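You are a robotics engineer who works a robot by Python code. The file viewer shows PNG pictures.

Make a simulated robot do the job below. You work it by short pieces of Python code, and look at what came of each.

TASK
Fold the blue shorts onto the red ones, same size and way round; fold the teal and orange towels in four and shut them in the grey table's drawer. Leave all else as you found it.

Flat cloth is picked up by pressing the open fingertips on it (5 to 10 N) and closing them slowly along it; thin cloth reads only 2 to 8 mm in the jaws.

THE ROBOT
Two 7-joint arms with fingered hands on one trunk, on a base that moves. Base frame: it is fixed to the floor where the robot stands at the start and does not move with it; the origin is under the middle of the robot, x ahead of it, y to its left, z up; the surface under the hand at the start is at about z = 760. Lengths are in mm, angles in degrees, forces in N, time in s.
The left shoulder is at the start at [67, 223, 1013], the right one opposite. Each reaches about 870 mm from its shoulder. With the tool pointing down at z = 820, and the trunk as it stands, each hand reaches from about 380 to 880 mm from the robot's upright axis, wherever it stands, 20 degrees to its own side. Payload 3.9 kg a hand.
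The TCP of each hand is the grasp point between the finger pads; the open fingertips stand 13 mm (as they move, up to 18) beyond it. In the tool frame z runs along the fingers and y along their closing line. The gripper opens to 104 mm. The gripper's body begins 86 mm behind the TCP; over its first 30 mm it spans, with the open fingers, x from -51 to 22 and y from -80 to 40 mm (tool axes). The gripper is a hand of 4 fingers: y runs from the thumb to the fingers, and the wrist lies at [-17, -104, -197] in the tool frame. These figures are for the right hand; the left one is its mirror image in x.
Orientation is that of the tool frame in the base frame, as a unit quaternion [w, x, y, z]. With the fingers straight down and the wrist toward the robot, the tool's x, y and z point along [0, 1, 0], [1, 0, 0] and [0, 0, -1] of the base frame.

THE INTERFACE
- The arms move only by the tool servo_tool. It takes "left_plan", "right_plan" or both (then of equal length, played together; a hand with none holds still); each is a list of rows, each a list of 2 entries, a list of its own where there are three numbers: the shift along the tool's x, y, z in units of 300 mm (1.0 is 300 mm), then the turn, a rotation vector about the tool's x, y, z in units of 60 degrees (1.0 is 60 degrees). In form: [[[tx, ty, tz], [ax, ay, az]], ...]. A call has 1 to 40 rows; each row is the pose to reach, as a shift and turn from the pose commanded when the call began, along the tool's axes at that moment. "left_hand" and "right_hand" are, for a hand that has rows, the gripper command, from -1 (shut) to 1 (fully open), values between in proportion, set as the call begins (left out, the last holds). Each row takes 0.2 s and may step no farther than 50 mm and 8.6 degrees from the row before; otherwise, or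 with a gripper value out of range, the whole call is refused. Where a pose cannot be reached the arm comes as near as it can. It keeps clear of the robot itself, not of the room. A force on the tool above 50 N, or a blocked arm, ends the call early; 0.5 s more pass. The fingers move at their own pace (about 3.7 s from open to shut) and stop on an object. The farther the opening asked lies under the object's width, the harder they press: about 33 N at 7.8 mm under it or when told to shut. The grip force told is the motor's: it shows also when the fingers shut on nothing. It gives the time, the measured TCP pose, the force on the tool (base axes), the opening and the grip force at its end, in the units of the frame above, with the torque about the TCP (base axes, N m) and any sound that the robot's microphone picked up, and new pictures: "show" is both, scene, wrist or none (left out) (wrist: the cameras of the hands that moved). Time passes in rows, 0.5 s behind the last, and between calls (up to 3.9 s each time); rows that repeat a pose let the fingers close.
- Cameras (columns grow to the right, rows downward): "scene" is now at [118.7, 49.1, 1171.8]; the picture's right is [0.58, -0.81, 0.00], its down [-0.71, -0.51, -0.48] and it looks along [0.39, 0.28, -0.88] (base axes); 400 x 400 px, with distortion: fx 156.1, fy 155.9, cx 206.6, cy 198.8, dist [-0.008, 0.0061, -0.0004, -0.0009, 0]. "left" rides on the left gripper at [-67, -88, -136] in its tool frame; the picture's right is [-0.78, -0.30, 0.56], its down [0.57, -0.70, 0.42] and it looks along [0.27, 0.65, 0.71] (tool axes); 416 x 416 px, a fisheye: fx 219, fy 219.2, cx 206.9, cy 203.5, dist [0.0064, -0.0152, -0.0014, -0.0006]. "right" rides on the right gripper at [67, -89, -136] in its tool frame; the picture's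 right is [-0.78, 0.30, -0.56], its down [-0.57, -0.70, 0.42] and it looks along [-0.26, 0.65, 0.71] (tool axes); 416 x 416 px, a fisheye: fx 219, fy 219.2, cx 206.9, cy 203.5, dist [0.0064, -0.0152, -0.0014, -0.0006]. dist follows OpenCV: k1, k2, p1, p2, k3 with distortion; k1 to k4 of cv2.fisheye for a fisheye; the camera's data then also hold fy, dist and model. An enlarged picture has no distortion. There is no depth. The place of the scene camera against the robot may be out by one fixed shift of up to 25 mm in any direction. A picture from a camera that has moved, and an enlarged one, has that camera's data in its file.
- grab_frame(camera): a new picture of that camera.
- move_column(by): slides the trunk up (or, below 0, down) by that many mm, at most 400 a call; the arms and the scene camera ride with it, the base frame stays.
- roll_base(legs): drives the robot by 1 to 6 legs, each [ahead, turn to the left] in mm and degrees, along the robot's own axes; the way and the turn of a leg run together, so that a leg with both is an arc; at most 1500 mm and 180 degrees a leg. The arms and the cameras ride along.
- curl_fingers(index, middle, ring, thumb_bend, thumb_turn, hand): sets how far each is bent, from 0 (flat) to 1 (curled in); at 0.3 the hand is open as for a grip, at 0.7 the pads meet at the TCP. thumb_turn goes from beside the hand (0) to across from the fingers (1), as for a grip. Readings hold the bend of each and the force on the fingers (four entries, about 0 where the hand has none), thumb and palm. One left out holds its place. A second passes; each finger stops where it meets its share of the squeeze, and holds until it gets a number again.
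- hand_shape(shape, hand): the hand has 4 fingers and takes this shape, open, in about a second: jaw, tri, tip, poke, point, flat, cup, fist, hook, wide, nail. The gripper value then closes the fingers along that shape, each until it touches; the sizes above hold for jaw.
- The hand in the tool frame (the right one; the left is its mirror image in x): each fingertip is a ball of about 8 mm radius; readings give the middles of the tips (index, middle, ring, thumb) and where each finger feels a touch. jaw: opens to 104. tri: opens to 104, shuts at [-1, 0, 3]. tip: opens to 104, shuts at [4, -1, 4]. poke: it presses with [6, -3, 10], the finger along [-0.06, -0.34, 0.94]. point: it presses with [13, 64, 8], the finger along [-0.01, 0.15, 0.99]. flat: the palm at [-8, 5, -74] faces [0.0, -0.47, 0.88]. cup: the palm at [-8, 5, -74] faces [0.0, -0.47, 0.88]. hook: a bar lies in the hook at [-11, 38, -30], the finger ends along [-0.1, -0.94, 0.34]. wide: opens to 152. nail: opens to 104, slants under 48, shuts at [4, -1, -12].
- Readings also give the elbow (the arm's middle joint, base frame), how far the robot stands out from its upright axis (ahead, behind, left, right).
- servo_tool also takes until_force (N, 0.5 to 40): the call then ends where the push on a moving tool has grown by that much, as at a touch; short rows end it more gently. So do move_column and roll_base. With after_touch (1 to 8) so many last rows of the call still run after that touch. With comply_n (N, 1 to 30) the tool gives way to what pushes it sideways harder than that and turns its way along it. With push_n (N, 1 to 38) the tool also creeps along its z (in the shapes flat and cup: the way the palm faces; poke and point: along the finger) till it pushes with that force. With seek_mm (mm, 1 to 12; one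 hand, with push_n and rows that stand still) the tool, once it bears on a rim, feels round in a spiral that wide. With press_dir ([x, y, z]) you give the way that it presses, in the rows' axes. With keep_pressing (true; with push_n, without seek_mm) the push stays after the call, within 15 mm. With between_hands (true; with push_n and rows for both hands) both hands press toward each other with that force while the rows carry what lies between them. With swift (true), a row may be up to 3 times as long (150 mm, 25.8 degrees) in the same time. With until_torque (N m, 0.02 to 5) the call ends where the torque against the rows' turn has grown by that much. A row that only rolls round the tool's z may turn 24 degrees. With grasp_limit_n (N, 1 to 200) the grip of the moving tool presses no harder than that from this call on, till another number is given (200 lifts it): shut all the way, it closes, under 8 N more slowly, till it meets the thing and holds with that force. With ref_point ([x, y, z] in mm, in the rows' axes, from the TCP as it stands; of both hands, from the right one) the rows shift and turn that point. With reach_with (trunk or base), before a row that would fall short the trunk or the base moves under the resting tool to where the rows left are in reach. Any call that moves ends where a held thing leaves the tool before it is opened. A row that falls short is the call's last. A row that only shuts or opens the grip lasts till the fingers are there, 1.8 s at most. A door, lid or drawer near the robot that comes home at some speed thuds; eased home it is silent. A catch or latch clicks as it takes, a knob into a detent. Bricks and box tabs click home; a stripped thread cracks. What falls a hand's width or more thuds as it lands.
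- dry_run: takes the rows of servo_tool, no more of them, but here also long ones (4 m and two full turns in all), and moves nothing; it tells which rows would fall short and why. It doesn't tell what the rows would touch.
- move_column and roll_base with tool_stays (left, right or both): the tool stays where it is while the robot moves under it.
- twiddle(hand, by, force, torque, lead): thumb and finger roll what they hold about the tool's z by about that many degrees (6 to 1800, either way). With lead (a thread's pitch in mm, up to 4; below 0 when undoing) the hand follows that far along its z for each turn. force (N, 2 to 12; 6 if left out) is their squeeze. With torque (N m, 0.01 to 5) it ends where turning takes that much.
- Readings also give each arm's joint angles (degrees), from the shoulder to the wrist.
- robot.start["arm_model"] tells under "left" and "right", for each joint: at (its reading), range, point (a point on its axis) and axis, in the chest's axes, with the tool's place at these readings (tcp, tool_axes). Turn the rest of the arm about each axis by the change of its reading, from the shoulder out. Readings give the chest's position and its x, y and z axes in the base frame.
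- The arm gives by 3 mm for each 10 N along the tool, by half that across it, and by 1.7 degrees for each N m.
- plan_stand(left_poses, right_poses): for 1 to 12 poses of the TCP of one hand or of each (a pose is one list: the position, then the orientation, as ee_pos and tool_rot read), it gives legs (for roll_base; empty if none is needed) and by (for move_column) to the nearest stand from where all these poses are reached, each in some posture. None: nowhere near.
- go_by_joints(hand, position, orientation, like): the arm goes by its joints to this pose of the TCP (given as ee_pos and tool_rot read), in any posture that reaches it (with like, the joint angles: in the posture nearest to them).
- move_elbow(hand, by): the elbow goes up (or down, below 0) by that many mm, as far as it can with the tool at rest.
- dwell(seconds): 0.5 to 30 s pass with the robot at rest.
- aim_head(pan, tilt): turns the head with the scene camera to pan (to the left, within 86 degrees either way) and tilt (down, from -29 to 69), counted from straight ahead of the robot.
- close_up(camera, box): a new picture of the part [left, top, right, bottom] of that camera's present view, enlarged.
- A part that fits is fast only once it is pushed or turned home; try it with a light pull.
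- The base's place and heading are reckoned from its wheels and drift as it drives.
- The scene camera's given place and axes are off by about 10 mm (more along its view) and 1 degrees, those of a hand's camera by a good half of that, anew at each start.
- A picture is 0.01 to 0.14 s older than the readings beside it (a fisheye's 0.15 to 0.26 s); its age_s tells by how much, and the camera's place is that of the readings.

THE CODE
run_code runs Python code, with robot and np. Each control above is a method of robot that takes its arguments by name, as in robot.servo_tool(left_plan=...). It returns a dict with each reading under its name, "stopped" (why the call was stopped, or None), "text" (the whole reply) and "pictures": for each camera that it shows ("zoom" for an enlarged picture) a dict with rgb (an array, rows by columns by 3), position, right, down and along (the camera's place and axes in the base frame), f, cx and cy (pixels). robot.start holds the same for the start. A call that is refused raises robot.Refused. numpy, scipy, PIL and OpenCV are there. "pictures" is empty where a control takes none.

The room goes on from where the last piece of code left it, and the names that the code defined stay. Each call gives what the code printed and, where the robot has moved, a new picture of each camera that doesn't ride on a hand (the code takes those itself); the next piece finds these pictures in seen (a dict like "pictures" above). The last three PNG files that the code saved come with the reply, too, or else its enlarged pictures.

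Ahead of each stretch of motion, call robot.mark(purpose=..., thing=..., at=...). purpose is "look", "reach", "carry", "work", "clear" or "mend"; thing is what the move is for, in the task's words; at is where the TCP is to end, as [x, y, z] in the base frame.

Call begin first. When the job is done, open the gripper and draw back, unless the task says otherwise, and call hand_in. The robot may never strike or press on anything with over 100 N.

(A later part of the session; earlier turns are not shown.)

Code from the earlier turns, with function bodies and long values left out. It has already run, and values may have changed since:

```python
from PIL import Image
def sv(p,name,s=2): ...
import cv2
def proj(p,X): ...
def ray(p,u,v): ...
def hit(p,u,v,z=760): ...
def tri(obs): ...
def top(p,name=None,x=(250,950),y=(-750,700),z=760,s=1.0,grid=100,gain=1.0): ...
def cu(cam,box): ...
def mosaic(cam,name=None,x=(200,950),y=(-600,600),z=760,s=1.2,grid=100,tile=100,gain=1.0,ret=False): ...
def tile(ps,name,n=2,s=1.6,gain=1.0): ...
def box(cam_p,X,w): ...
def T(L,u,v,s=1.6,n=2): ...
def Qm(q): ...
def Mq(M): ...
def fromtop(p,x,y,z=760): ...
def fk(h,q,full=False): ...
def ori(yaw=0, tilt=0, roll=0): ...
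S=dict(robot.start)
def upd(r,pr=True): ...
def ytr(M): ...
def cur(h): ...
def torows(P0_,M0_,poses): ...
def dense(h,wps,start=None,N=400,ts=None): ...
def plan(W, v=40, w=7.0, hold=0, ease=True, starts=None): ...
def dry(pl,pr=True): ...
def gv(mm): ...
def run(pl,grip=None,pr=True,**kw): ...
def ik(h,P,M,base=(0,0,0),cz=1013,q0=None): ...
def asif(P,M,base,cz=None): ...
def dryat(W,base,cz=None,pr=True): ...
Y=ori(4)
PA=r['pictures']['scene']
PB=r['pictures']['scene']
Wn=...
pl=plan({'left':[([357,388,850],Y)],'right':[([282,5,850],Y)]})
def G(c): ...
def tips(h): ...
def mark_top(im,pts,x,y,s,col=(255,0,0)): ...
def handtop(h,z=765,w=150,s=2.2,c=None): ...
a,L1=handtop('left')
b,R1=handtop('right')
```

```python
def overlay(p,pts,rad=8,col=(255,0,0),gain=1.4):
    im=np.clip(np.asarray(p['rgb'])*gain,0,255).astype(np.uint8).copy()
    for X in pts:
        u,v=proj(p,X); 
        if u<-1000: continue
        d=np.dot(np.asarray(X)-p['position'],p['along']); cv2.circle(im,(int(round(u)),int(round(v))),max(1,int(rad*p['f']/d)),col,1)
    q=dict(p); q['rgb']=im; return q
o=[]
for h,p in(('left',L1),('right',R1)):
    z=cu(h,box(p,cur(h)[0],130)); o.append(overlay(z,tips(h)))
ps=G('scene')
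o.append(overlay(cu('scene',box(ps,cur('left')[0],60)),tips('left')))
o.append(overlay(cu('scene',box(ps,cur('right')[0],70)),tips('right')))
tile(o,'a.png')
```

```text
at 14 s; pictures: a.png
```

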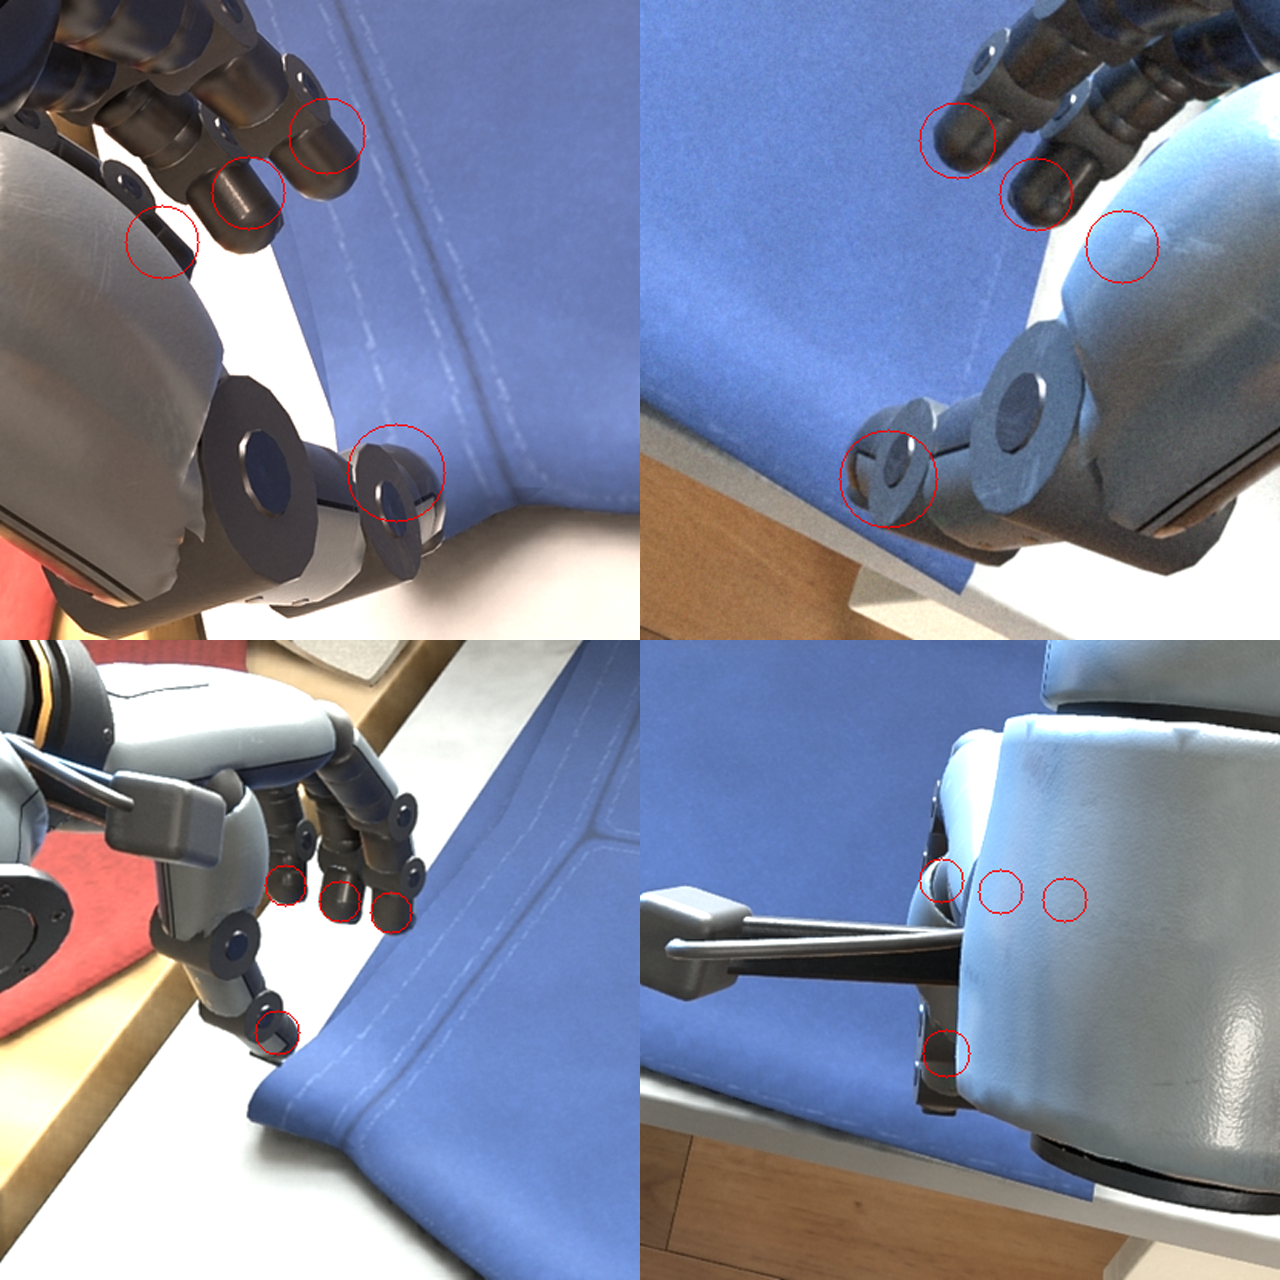

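```python
def hold(hs,n): return {h:[cur(h)]*n for h in hs}
run(plan({'left':[([354,388,800],Y),([354,388,783],Y)],'right':[([293,5,800],Y),([293,5,783],Y)]},v=30))
r=run(hold(['left','right'],9),push_n=7)
def wr(name='a.png',hs=('left','right'),w=150,extra=[]):
    o=[]
    for h in hs:
        p=G(h); o.append(cu(h,box(p,cur(h)[0],w)))
    tile(o+list(extra),name,gain=1.3); return o
wr()
print(S['left_fingertips'],S['right_fingertips'])
```

```text
t 15.2 stopped None base [-125.0, -11.8, 10.6] chest z 1094.0
  left [353.5, 387.8, 783.0] ytr [ 4.1 -0.4 -0.1] F [-0.3, 0.4, -0.1] open 50.3 grip 0.2 ff [0.0, 0.1, 0.0, 0.0, 0.0, 0.0] q [6, 66, -22, 121, 41, -60, 38] elb [-91, 484, 971]
  right [292.5, 4.9, 782.7] ytr [ 3.9 -0.2  0. ] F [0.3, 0.2, 0.3] open 50.0 grip 0.0 ff [0.0, 0.0, 0.1, 0.0, 0.1, 0.0] q [62, 55, -73, 130, -143, 89, -85] elb [251, -351, 1049]
  | left joints allow a turn about the tool's z of: [210.0, -80.0] | right joints allow a turn about the tool's z of: [290.0, -60.0]
t 17.5 stopped None base [-125.0, -11.8, 10.6] chest z 1093.7
  left [354.8, 387.5, 778.0] ytr [4.1 0.5 0.1] F [-1.8, 1.1, 8.2] open 49.1 grip 0.1 ff [0.0, 0.1, 0.1, 0.0, 0.0, 0.0] q [6, 65, -22, 120, 39, -59, 38] elb [-91, 482, 966]
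  right [292.7, 5.5, 775.5] ytr [ 3.9  0.6 -0. ] F [0.1, -0.8, 7.0] open 50.3 grip 0.0 ff [0.0, 0.1, 0.1, 0.0, 0.0, 0.1] q [62, 55, -74, 130, -145, 88, -85] elb [251, -349, 1045]
  | left joints allow a turn about the tool's z of: [210.0, -80.0] | right joints allow a turn about the tool's z of: [290.0, -60.0]
[[-9.3, 31.8, 5.0], [10.4, 31.4, 4.2], [32.0, 32.8, 0.1], [-0.3, -33.4, 3.1]] [[9.6, 33.3, 4.5], [-11.0, 33.4, 3.6], [-32.3, 32.8, -0.3], [-0.1, -34.5, 1.9]]
at 18 s; pictures: scene, a.png
```

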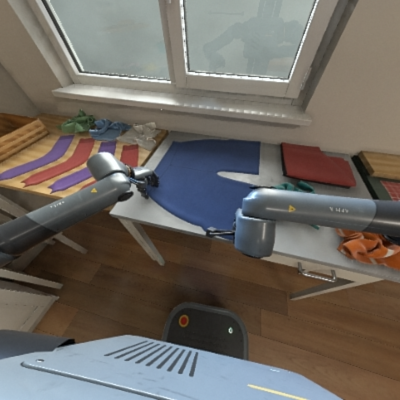

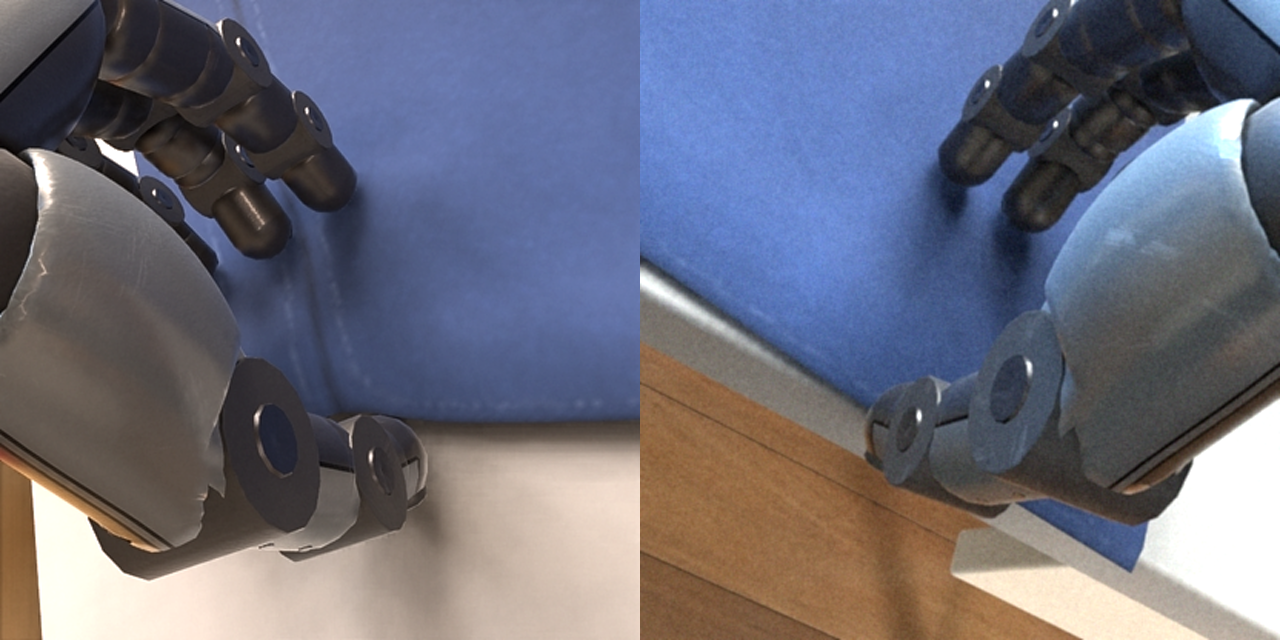

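```python
print(r['text'])
o=[]
for h in('left','right'):
    p=G(h); t=tips(h); o.append(cu(h,box(p,(t[0]+t[1])/2,70)))
ps=G('scene')
o.append(cu('scene',box(ps,cur('left')[0],40))); o.append(cu('scene',box(ps,cur('right')[0],50)))
tile(o,'a.png',gain=1.5)
```

```text
time: 17.5
left_ee_pos: [354.8, 387.5, 778.0]
left_tool_rot: [0.002, 0.681, 0.732, 0.004]
left_contact_force: [-1.8, 1.1, 8.2]
left_mean force: [-0.97, 1.0, 5.2]
left_ft_torque: [0.09, -0.22, 0.05]
left_opening: 49.1
left_grasp_force: 0.1
left_shape: jaw
left_bend: [0.51, 0.51, 0.51, 0.5, 1.0]
left_finger forces: [0.0, 0.1, 0.1, 0.0, 0.0, 0.0]
left_fingertips: [[-9.3, 31.8, 5.0], [10.4, 31.4, 4.2], [32.0, 32.8, 0.1], [-0.3, -33.4, 3.1]]
left_joint angles: [6.1, 65.2, -22.2, 120.0, 38.9, -58.7, 38.2]
left_elbow: [-91.2, 481.9, 966.0]
right_ee_pos: [292.7, 5.5, 775.5]
right_tool_rot: [0.004, 0.683, 0.731, 0.004]
right_contact_force: [0.1, -0.8, 7.0]
right_mean force: [0.15, -0.58, 4.52]
right_ft_torque: [-0.04, -0.25, -0.01]
right_opening: 50.3
right_grasp_force: 0.0
right_shape: jaw
right_bend: [0.51, 0.51, 0.5, 0.5, 1.0]
right_finger forces: [0.0, 0.1, 0.1, 0.0, 0.0, 0.1]
right_fingertips: [[9.6, 33.3, 4.5], [-11.0, 33.4, 3.6], [-32.3, 32.8, -0.3], [-0.1, -34.5, 1.9]]
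right_joint angles: [61.6, 54.8, -73.7, 129.6, -145.1, 88.2, -84.6]
right_elbow: [251.1, -349.1, 1044.9]
left joints allow a turn about the tool's z of: [210.0, -80.0]
right joints allow a turn about the tool's z of: [290.0, -60.0]
trunk travel left (down, up): [-546.0, 394.0]
robot x, y, heading: [-125.0, -11.8, 10.6]
stands out: [610.0, 240.0, 560.0, 460.0]
chest position: [-126.3, -11.8, 1093.7]
chest axes: [[0.9839, 0.1786, 0.0017], [-0.1786, 0.9839, 0.0003], [-0.0016, -0.0005, 1.0]]
head pan, tilt: [8.1, 52.0]
at 18 s; pictures: a.png
```

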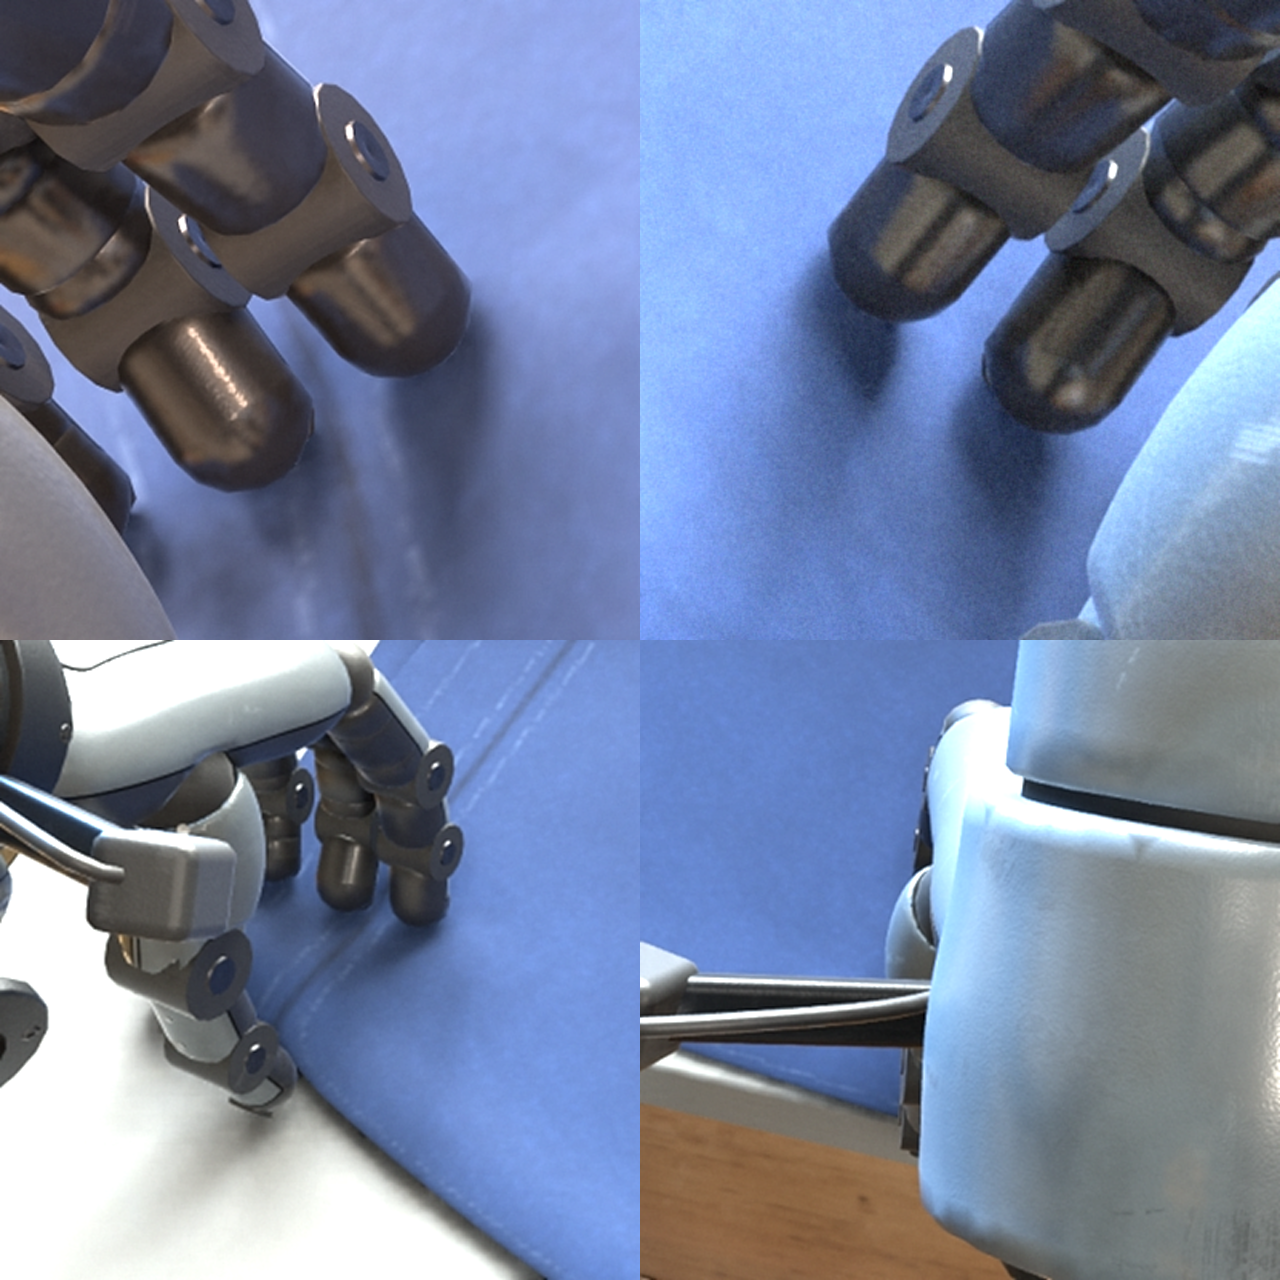

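```python
r=run(hold(['left','right'],11),grip={'left':-1,'right':-1},push_n=7)
ps=G('scene')
wr(extra=[cu('scene',box(ps,cur('left')[0],50)),cu('scene',box(ps,[500,200,760],200))])
print(S['left_fingertips'],S['right_fingertips'])
```

```text
t 22.4 stopped None base [-125.0, -11.8, 10.6] chest z 1094.0
  left [355.1, 386.1, 778.8] ytr [ 4.   0.1 -0.1] F [-1.0, -0.8, 8.2] open 0.0 grip 33.4 ff [0.0, 0.1, 0.0, 0.0, 0.0, 0.0] q [6, 65, -22, 120, 40, -59, 38] elb [-90, 482, 967]
  right [292.9, 6.1, 776.9] ytr [4.  0.3 0.2] F [2.2, 0.6, 6.0] open 0.0 grip 33.1 ff [0.1, 0.0, 0.0, 0.1, 0.0, 0.0] q [62, 55, -74, 130, -144, 88, -85] elb [251, -349, 1046]
  | left joints allow a turn about the tool's z of: [210.0, -80.0] | right joints allow a turn about the tool's z of: [290.0, -60.0]
[[-6.4, 8.8, 5.1], [11.0, 10.7, 4.2], [29.9, 1.5, 1.4], [0.1, -8.1, 3.7]] [[6.6, 7.5, 5.4], [-11.5, 6.9, 4.2], [-28.5, 0.8, -0.6], [-0.5, -6.9, 1.4]]
at 22 s; pictures: scene, a.png
```

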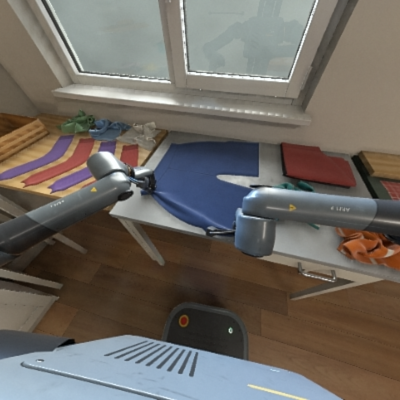

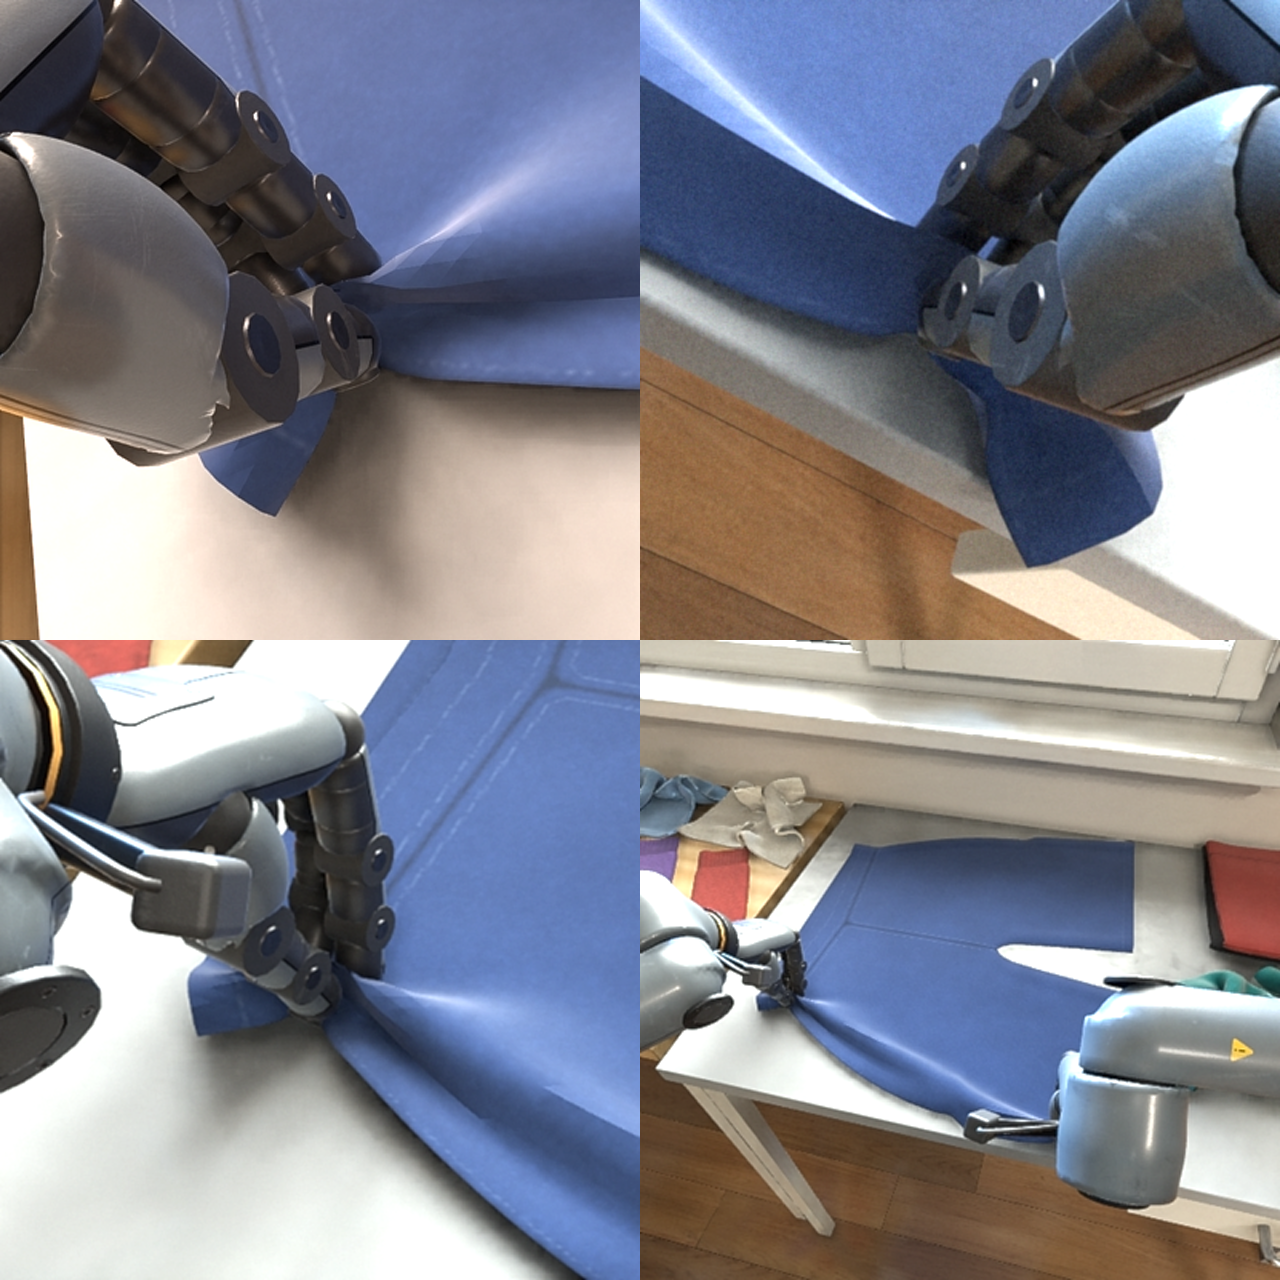

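```python
robot.mark(purpose='work',thing='fold the blue shorts lengthwise',at=[680,410,790])
pl=plan({'left':[([350,387,795],Y),([330,385,825],Y)],'right':[([287,5,795],Y),([268,4,830],Y)]},v=18)
dry(pl)
r=run(pl)
M2=mosaic('scene','m1.png',x=(180,950),y=(-200,620),gain=1.2,s=1.3,tile=80)
wr(w=260)
```

```text
every row is in reach
left fingertips at the last pose, as now bent (base frame): [[338.0, 380.0, 815.0], [340.0, 398.0, 816.0], [329.0, 416.0, 819.0], [321.0, 386.0, 818.0]]
right fingertips at the last pose, as now bent (base frame): [[276.0, 10.0, 822.0], [276.0, -8.0, 822.0], [271.0, -26.0, 827.0], [261.0, 1.0, 825.0]]
t 23.8 stopped None base [-125.0, -11.8, 10.6] chest z 1093.8
  left [329.6, 386.4, 820.2] ytr [ 4.  -0.2 -0.1] F [-0.1, -1.4, -0.4] open 0.0 grip 32.7 ff [0.0, 0.0, 0.0, 0.0, 0.0, 0.1] q [1, 71, -14, 128, 45, -62, 39] elb [-112, 493, 994]
  right [268.5, 3.2, 826.4] ytr [ 4.  -0.2  0. ] F [0.7, 1.9, -0.3] open 0.0 grip 33.3 ff [0.0, 0.1, 0.1, 0.2, 0.1, 0.0] q [66, 57, -69, 136, -137, 94, -84] elb [255, -350, 1068]
  | left joints allow a turn about the tool's z of: [210.0, -70.0] | right joints allow a turn about the tool's z of: [280.0, -60.0]
at 24 s; pictures: scene, m1.png, a.png
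```

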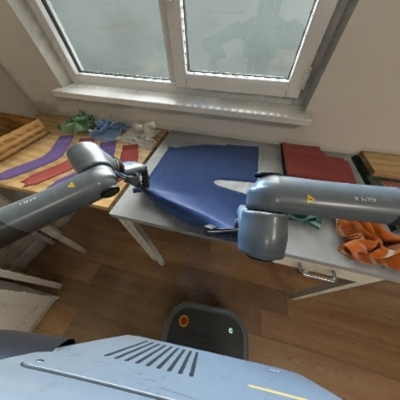

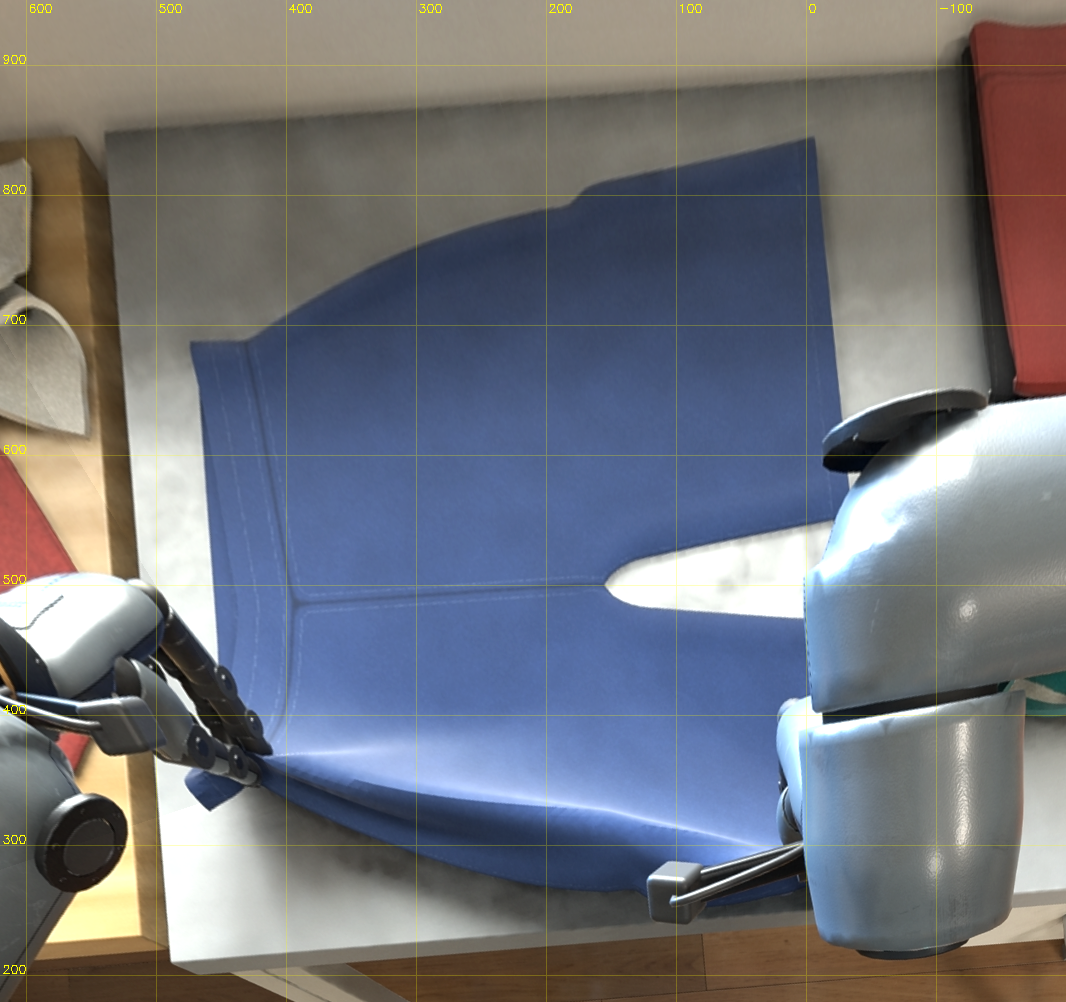

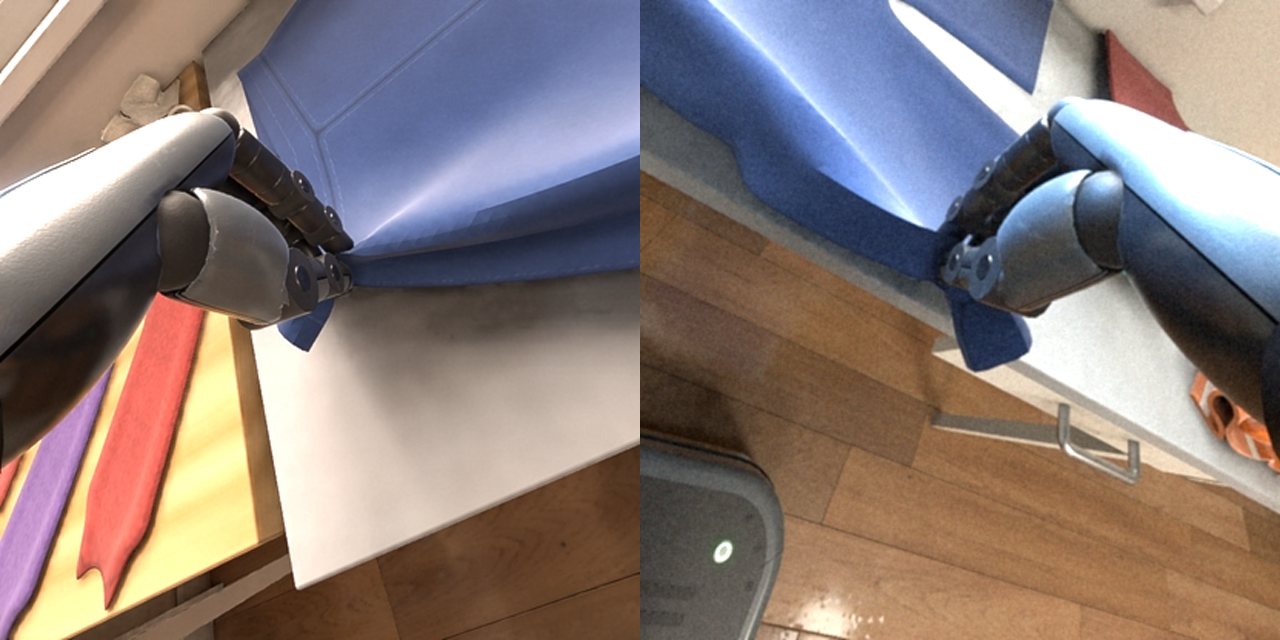

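```python
nv=np.array([np.cos(np.radians(3.5)),np.sin(np.radians(3.5)),0])
CL=np.array([487,396,766.]); CR=np.array([510,18,766.])
def arc(C,R,th,dy=0): return C+nv*(-R*np.cos(np.radians(th)))+[0,dy,R*np.sin(np.radians(th))]
thL=np.degrees(np.arccos(65/156)); thR=np.degrees(np.arccos(65/242))
pl=plan({'left':[(arc(CL,160,35),Y),(arc(CL,157,50,-4),Y),(arc(CL,156,thL,-7),Y)],'right':[(arc(CR,247,35),Y),(arc(CR,244,55,-4),Y),(arc(CR,242,thR,-7),Y)]},v=32)
if 'every row' in dry(pl)['text']:
    run(pl)
    upd(robot.roll_base(legs=[[130,0]]))
    wr(w=300)
```

```text
every row is in reach
left fingertips at the last pose, as now bent (base frame): [[430.0, 378.0, 903.0], [432.0, 396.0, 904.0], [422.0, 415.0, 907.0], [414.0, 384.0, 905.0]]
right fingertips at the last pose, as now bent (base frame): [[453.0, 15.0, 993.0], [454.0, -3.0, 993.0], [448.0, -21.0, 998.0], [439.0, 6.0, 996.0]]
t 26.6 stopped None base [-125.0, -11.8, 10.6] chest z 1093.8
  left [422.3, 384.8, 907.9] ytr [ 4.1 -0.2  0.1] F [0.0, -1.5, 0.2] open 0.0 grip 32.4 ff [0.0, 0.0, 0.0, 0.0, 0.0, 0.0] q [30, 66, -22, 114, 54, -74, 35] elb [-7, 486, 1005]
  right [446.3, 7.9, 997.5] ytr [ 4.  -0.4 -0.2] F [-0.3, 2.3, -1.1] open 0.0 grip 33.6 ff [0.1, 0.0, 0.0, 0.0, 0.1, 0.0] q [80, 60, -55, 103, -115, 89, -116] elb [260, -343, 1141]
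  | left joints allow a turn about the tool's z of: [190.0, -140.0] | right joints allow a turn about the tool's z of: [320.0, -40.0]
t 28.8 stopped None base [3.2, 14.2, 10.2] chest z 1093.7
  left [550.5, 407.8, 908.3] ytr [ 4.1 -0.1  0.1] F [0.0, -1.8, 0.2] open 0.0 grip 32.8 ff [0.0, 0.0, 0.0, 0.1, 0.0, 0.1] q [30, 66, -22, 114, 54, -74, 35] elb [122, 510, 1005]
  right [574.5, 31.0, 998.2] ytr [ 3.9 -0.2 -0.1] F [-0.2, 1.9, -0.9] open 0.0 grip 33.2 ff [0.0, 0.0, 0.0, 0.0, 0.0, 0.0] q [80, 60, -55, 103, -115, 89, -116] elb [388, -320, 1141]
at 30 s; pictures: scene, a.png
```

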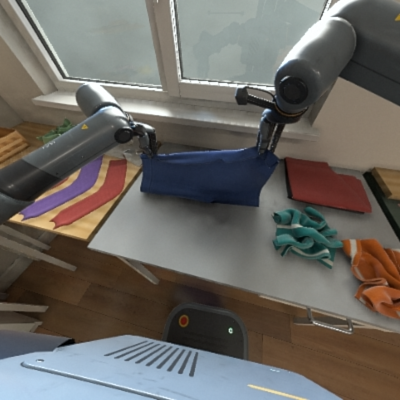

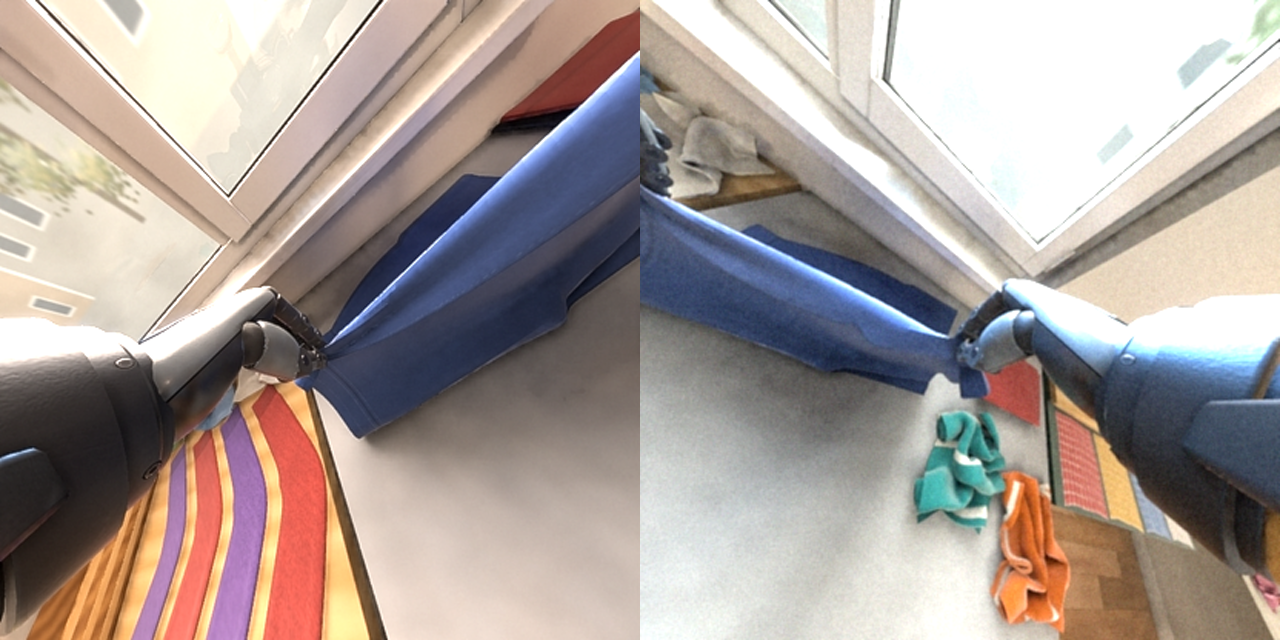

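```python
pl=plan({'left':[(arc(CL,155,135,3),Y),(arc(CL,153,150),Y),(arc(CL,152,163),Y)],'right':[(arc(CR,241,130,4),Y),(arc(CR,240,150),Y),(arc(CR,238,168),Y)]},v=30)
if 'every row' in dry(pl)['text']:
    run(pl)
    M2=mosaic('scene','m1.png',x=(400,950),y=(-200,620),gain=1.5,s=1.6,tile=80,z=768)
    wr(w=300)
```

```text
every row is in reach
left fingertips at the last pose, as now bent (base frame): [[641.0, 398.0, 805.0], [643.0, 417.0, 806.0], [632.0, 435.0, 809.0], [624.0, 404.0, 807.0]]
right fingertips at the last pose, as now bent (base frame): [[750.0, 40.0, 810.0], [750.0, 22.0, 810.0], [744.0, 3.0, 815.0], [735.0, 31.0, 813.0]]
t 32.4 stopped None base [3.2, 14.2, 10.2] chest z 1093.9
  left [632.5, 404.8, 809.3] ytr [ 4.3 -0.2  0. ] F [0.6, -1.0, -0.1] open 0.0 grip 33.5 ff [0.0, 0.0, 0.0, 0.0, 0.0, 0.0] q [38, 51, -35, 90, 44, -63, 30] elb [183, 466, 967]
  right [741.8, 31.9, 814.3] ytr [ 4.  -0.3  0. ] F [-0.3, 1.6, 0.2] open 0.0 grip 33.8 ff [0.1, 0.0, 0.0, 0.0, 0.0, 0.1] q [71, 40, -64, 61, -126, 60, -133] elb [412, -245, 1060]
  | left joints allow a turn about the tool's z of: [80.0, -120.0] | right joints allow a turn about the tool's z of: [60.0, -20.0]
at 33 s; pictures: scene, m1.png, a.png
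```

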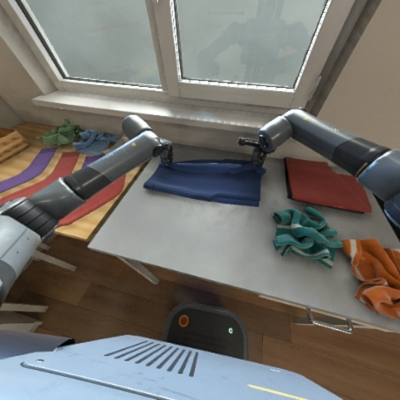

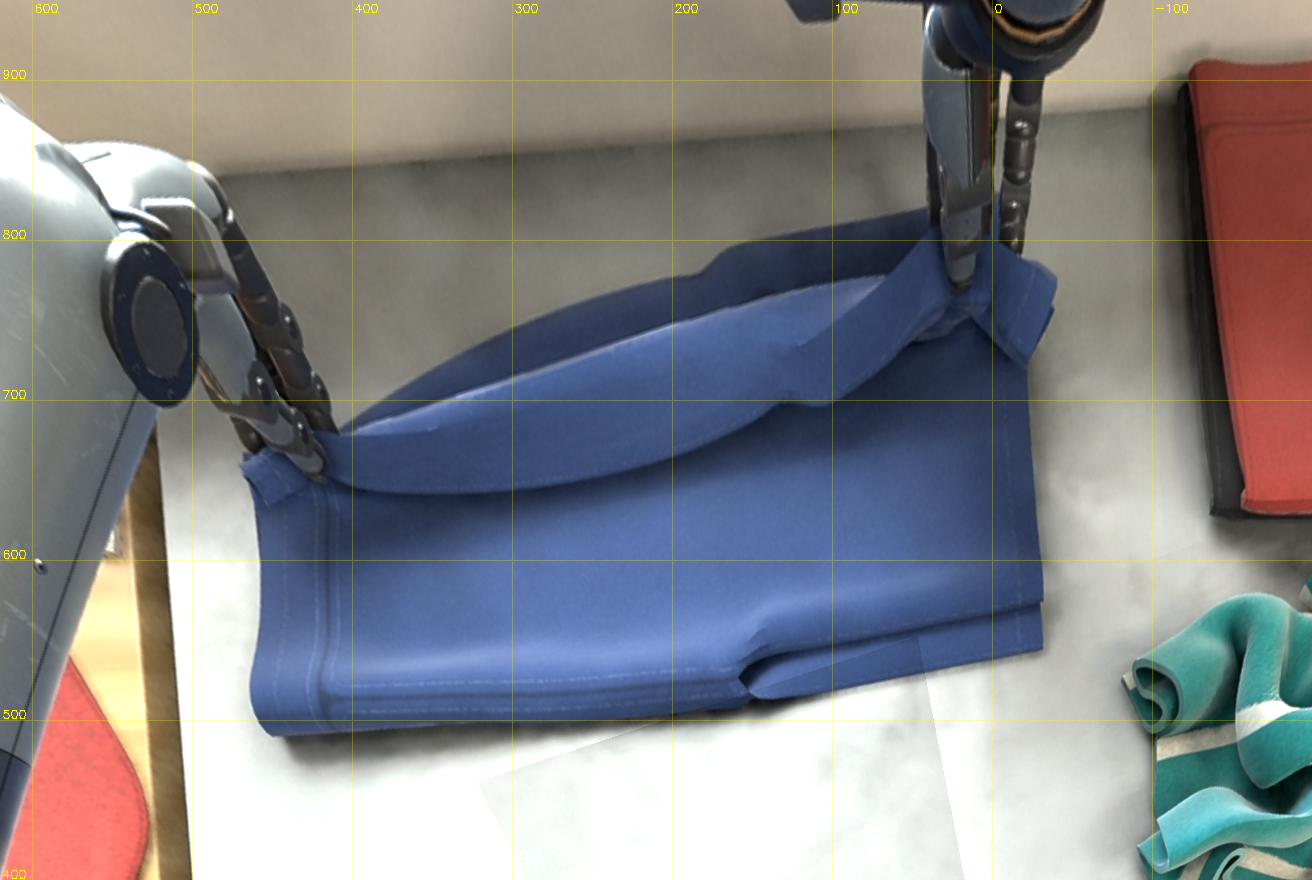

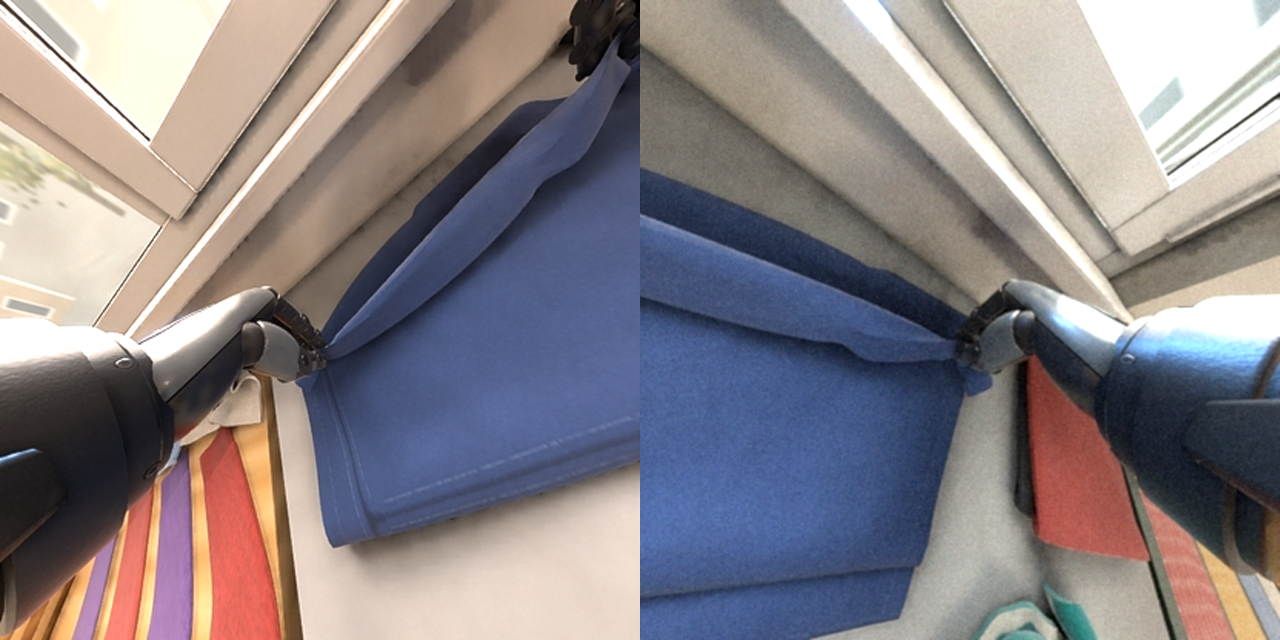

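```python
run(plan({'left':[([636,405,792],Y)],'right':[([744,32,793],Y)]},v=12),pr=False)
pl={'left':[(np.array([636,405,792])+nv*d,Y) for d in (1,3,6,9,12,15,16)],'right':[(np.array([744,32,793])+nv*d,Y) for d in (1,3,6,9,12,15,16)]}
run(pl,grip={'left':gv(36),'right':gv(36)})
M2=mosaic('scene','m1.png',x=(400,950),y=(-200,620),gain=1.5,s=1.6,tile=80,z=768)
wr(w=200)
```

```text
t 36.1 stopped None base [3.2, 14.2, 10.2] chest z 1093.9
  left [652.7, 406.1, 791.9] ytr [ 3.9  0.3 -0. ] F [-0.1, 0.2, 0.1] open 37.0 grip 0.1 ff [0.0, 0.0, 0.1, 0.1, 0.0, 0.0] q [40, 47, -37, 84, 44, -60, 28] elb [198, 453, 963]
  right [760.1, 32.6, 792.6] ytr [ 4.  -0.3 -0.4] F [-0.3, 0.0, 0.8] open 36.5 grip 0.1 ff [0.0, 0.0, 0.0, 0.0, 0.0, 0.0] q [71, 36, -65, 53, -126, 56, -136] elb [414, -224, 1051]
  | left joints allow a turn about the tool's z of: [70.0, -100.0] | right joints allow a turn about the tool's z of: [50.0, -20.0]
at 36 s; pictures: scene, m1.png, a.png
```

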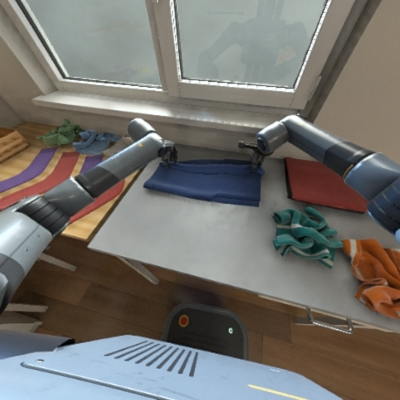

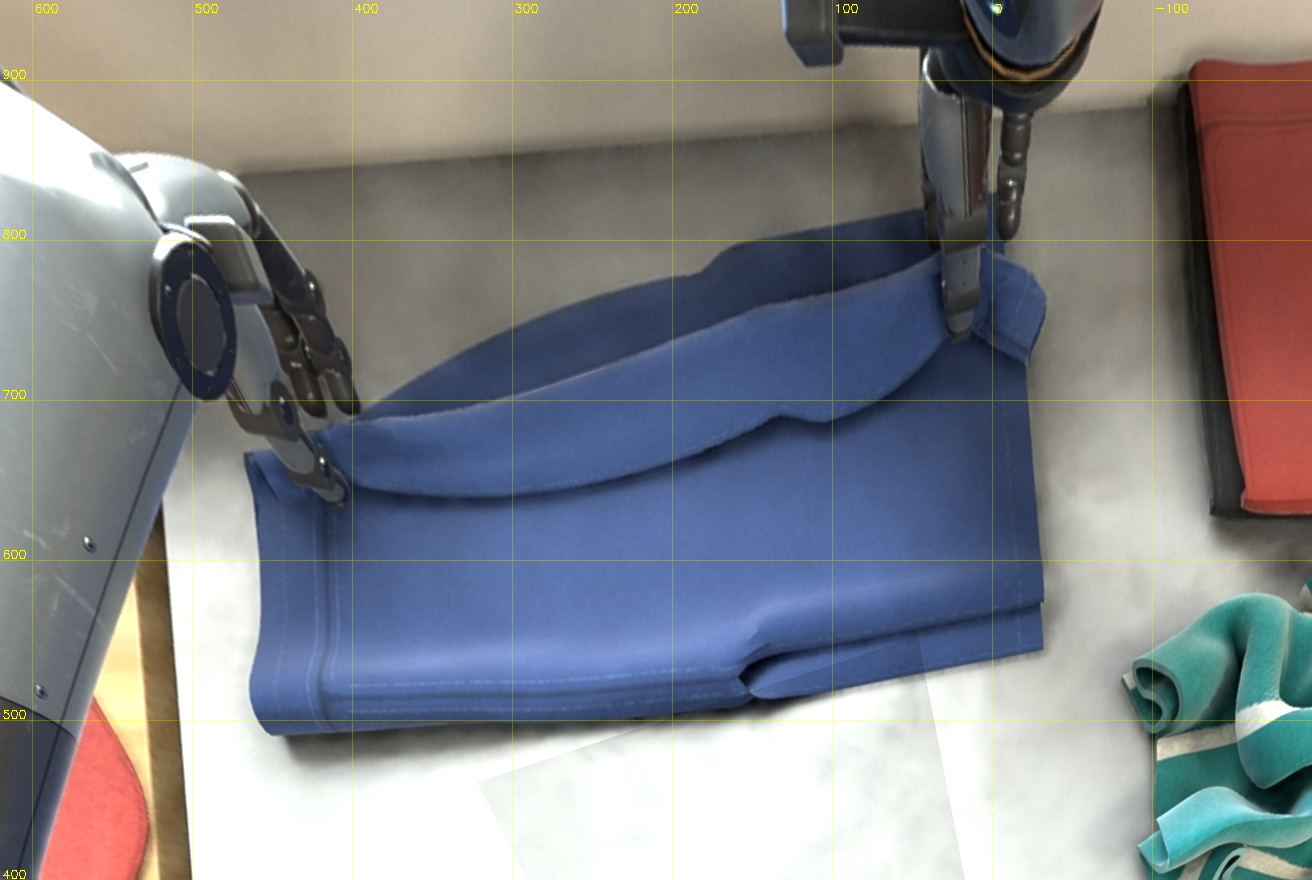

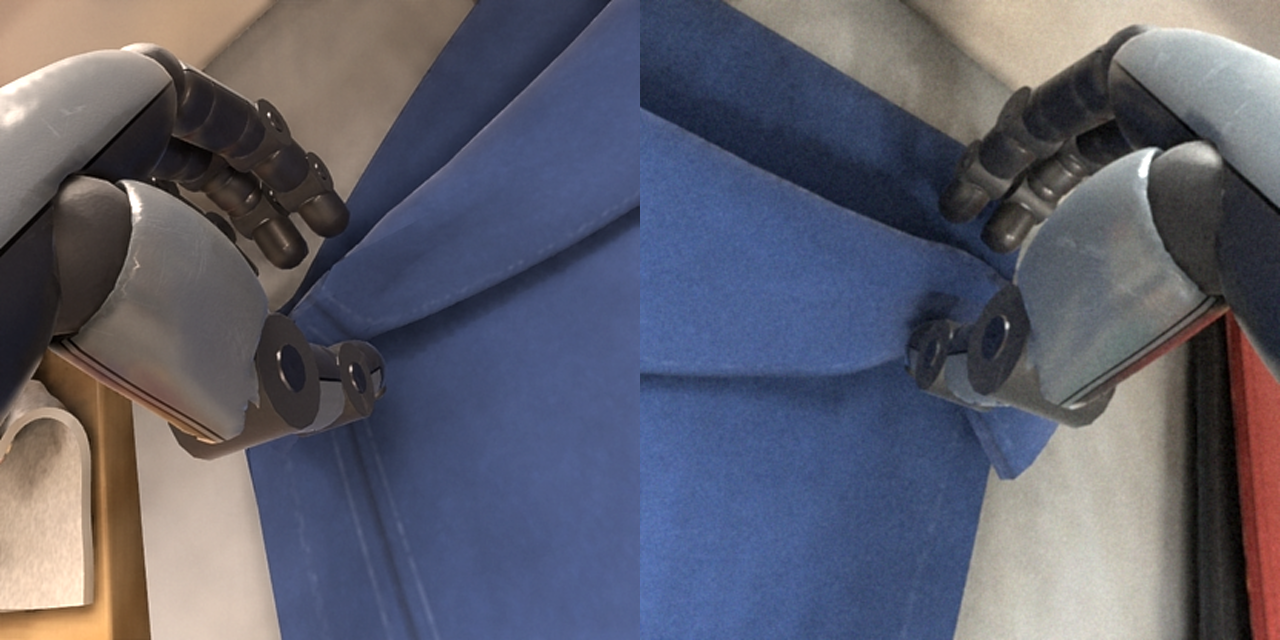

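```python
T12=ori(4,12)
pl=plan({'left':[([655,406,790],ori(4,6)),([680,408,791],T12),([705,409,796],T12),([722,410,806],T12)],
         'right':[([763,33,790],ori(4,6)),([788,34,791],T12),([812,36,796],T12),([826,37,806],T12)]},v=12,w=4)
if 'every row' in dry(pl)['text']:
    run(pl)
    M2=mosaic('scene','m1.png',x=(400,950),y=(-200,620),gain=1.5,s=1.6,tile=80,z=768)
    wr(w=200)
```

```text
every row is in reach
left fingertips at the last pose, as now bent (base frame): [[748.0, 402.0, 808.0], [747.0, 422.0, 808.0], [745.0, 443.0, 812.0], [696.0, 408.0, 798.0]]
right fingertips at the last pose, as now bent (base frame): [[852.0, 48.0, 808.0], [853.0, 28.0, 808.0], [854.0, 7.0, 811.0], [800.0, 35.0, 798.0]]
t 38.7 stopped None base [3.2, 14.2, 10.2] chest z 1093.8
  left [721.6, 409.7, 805.5] ytr [ 4.1 11.8 -0.2] F [-0.1, 0.0, 0.0] open 37.0 grip 0.0 ff [0.1, 0.0, 0.0, 0.1, 0.0, 0.0] q [45, 41, -38, 71, 37, -47, 27] elb [228, 427, 961]
  right [826.0, 36.9, 804.4] ytr [ 4.  12.3  0.3] F [-2.3, -0.1, -3.9] open 37.0 grip 0.1 ff [0.0, 0.0, 0.1, 0.0, 0.0, 4.7] q [73, 30, -65, 40, -133, 43, -134] elb [416, -193, 1051]
  | left joints allow a turn about the tool's z of: [50.0, -90.0] | right joints allow a turn about the tool's z of: [40.0, -20.0]
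at 39 s; pictures: scene, m1.png, a.png
```

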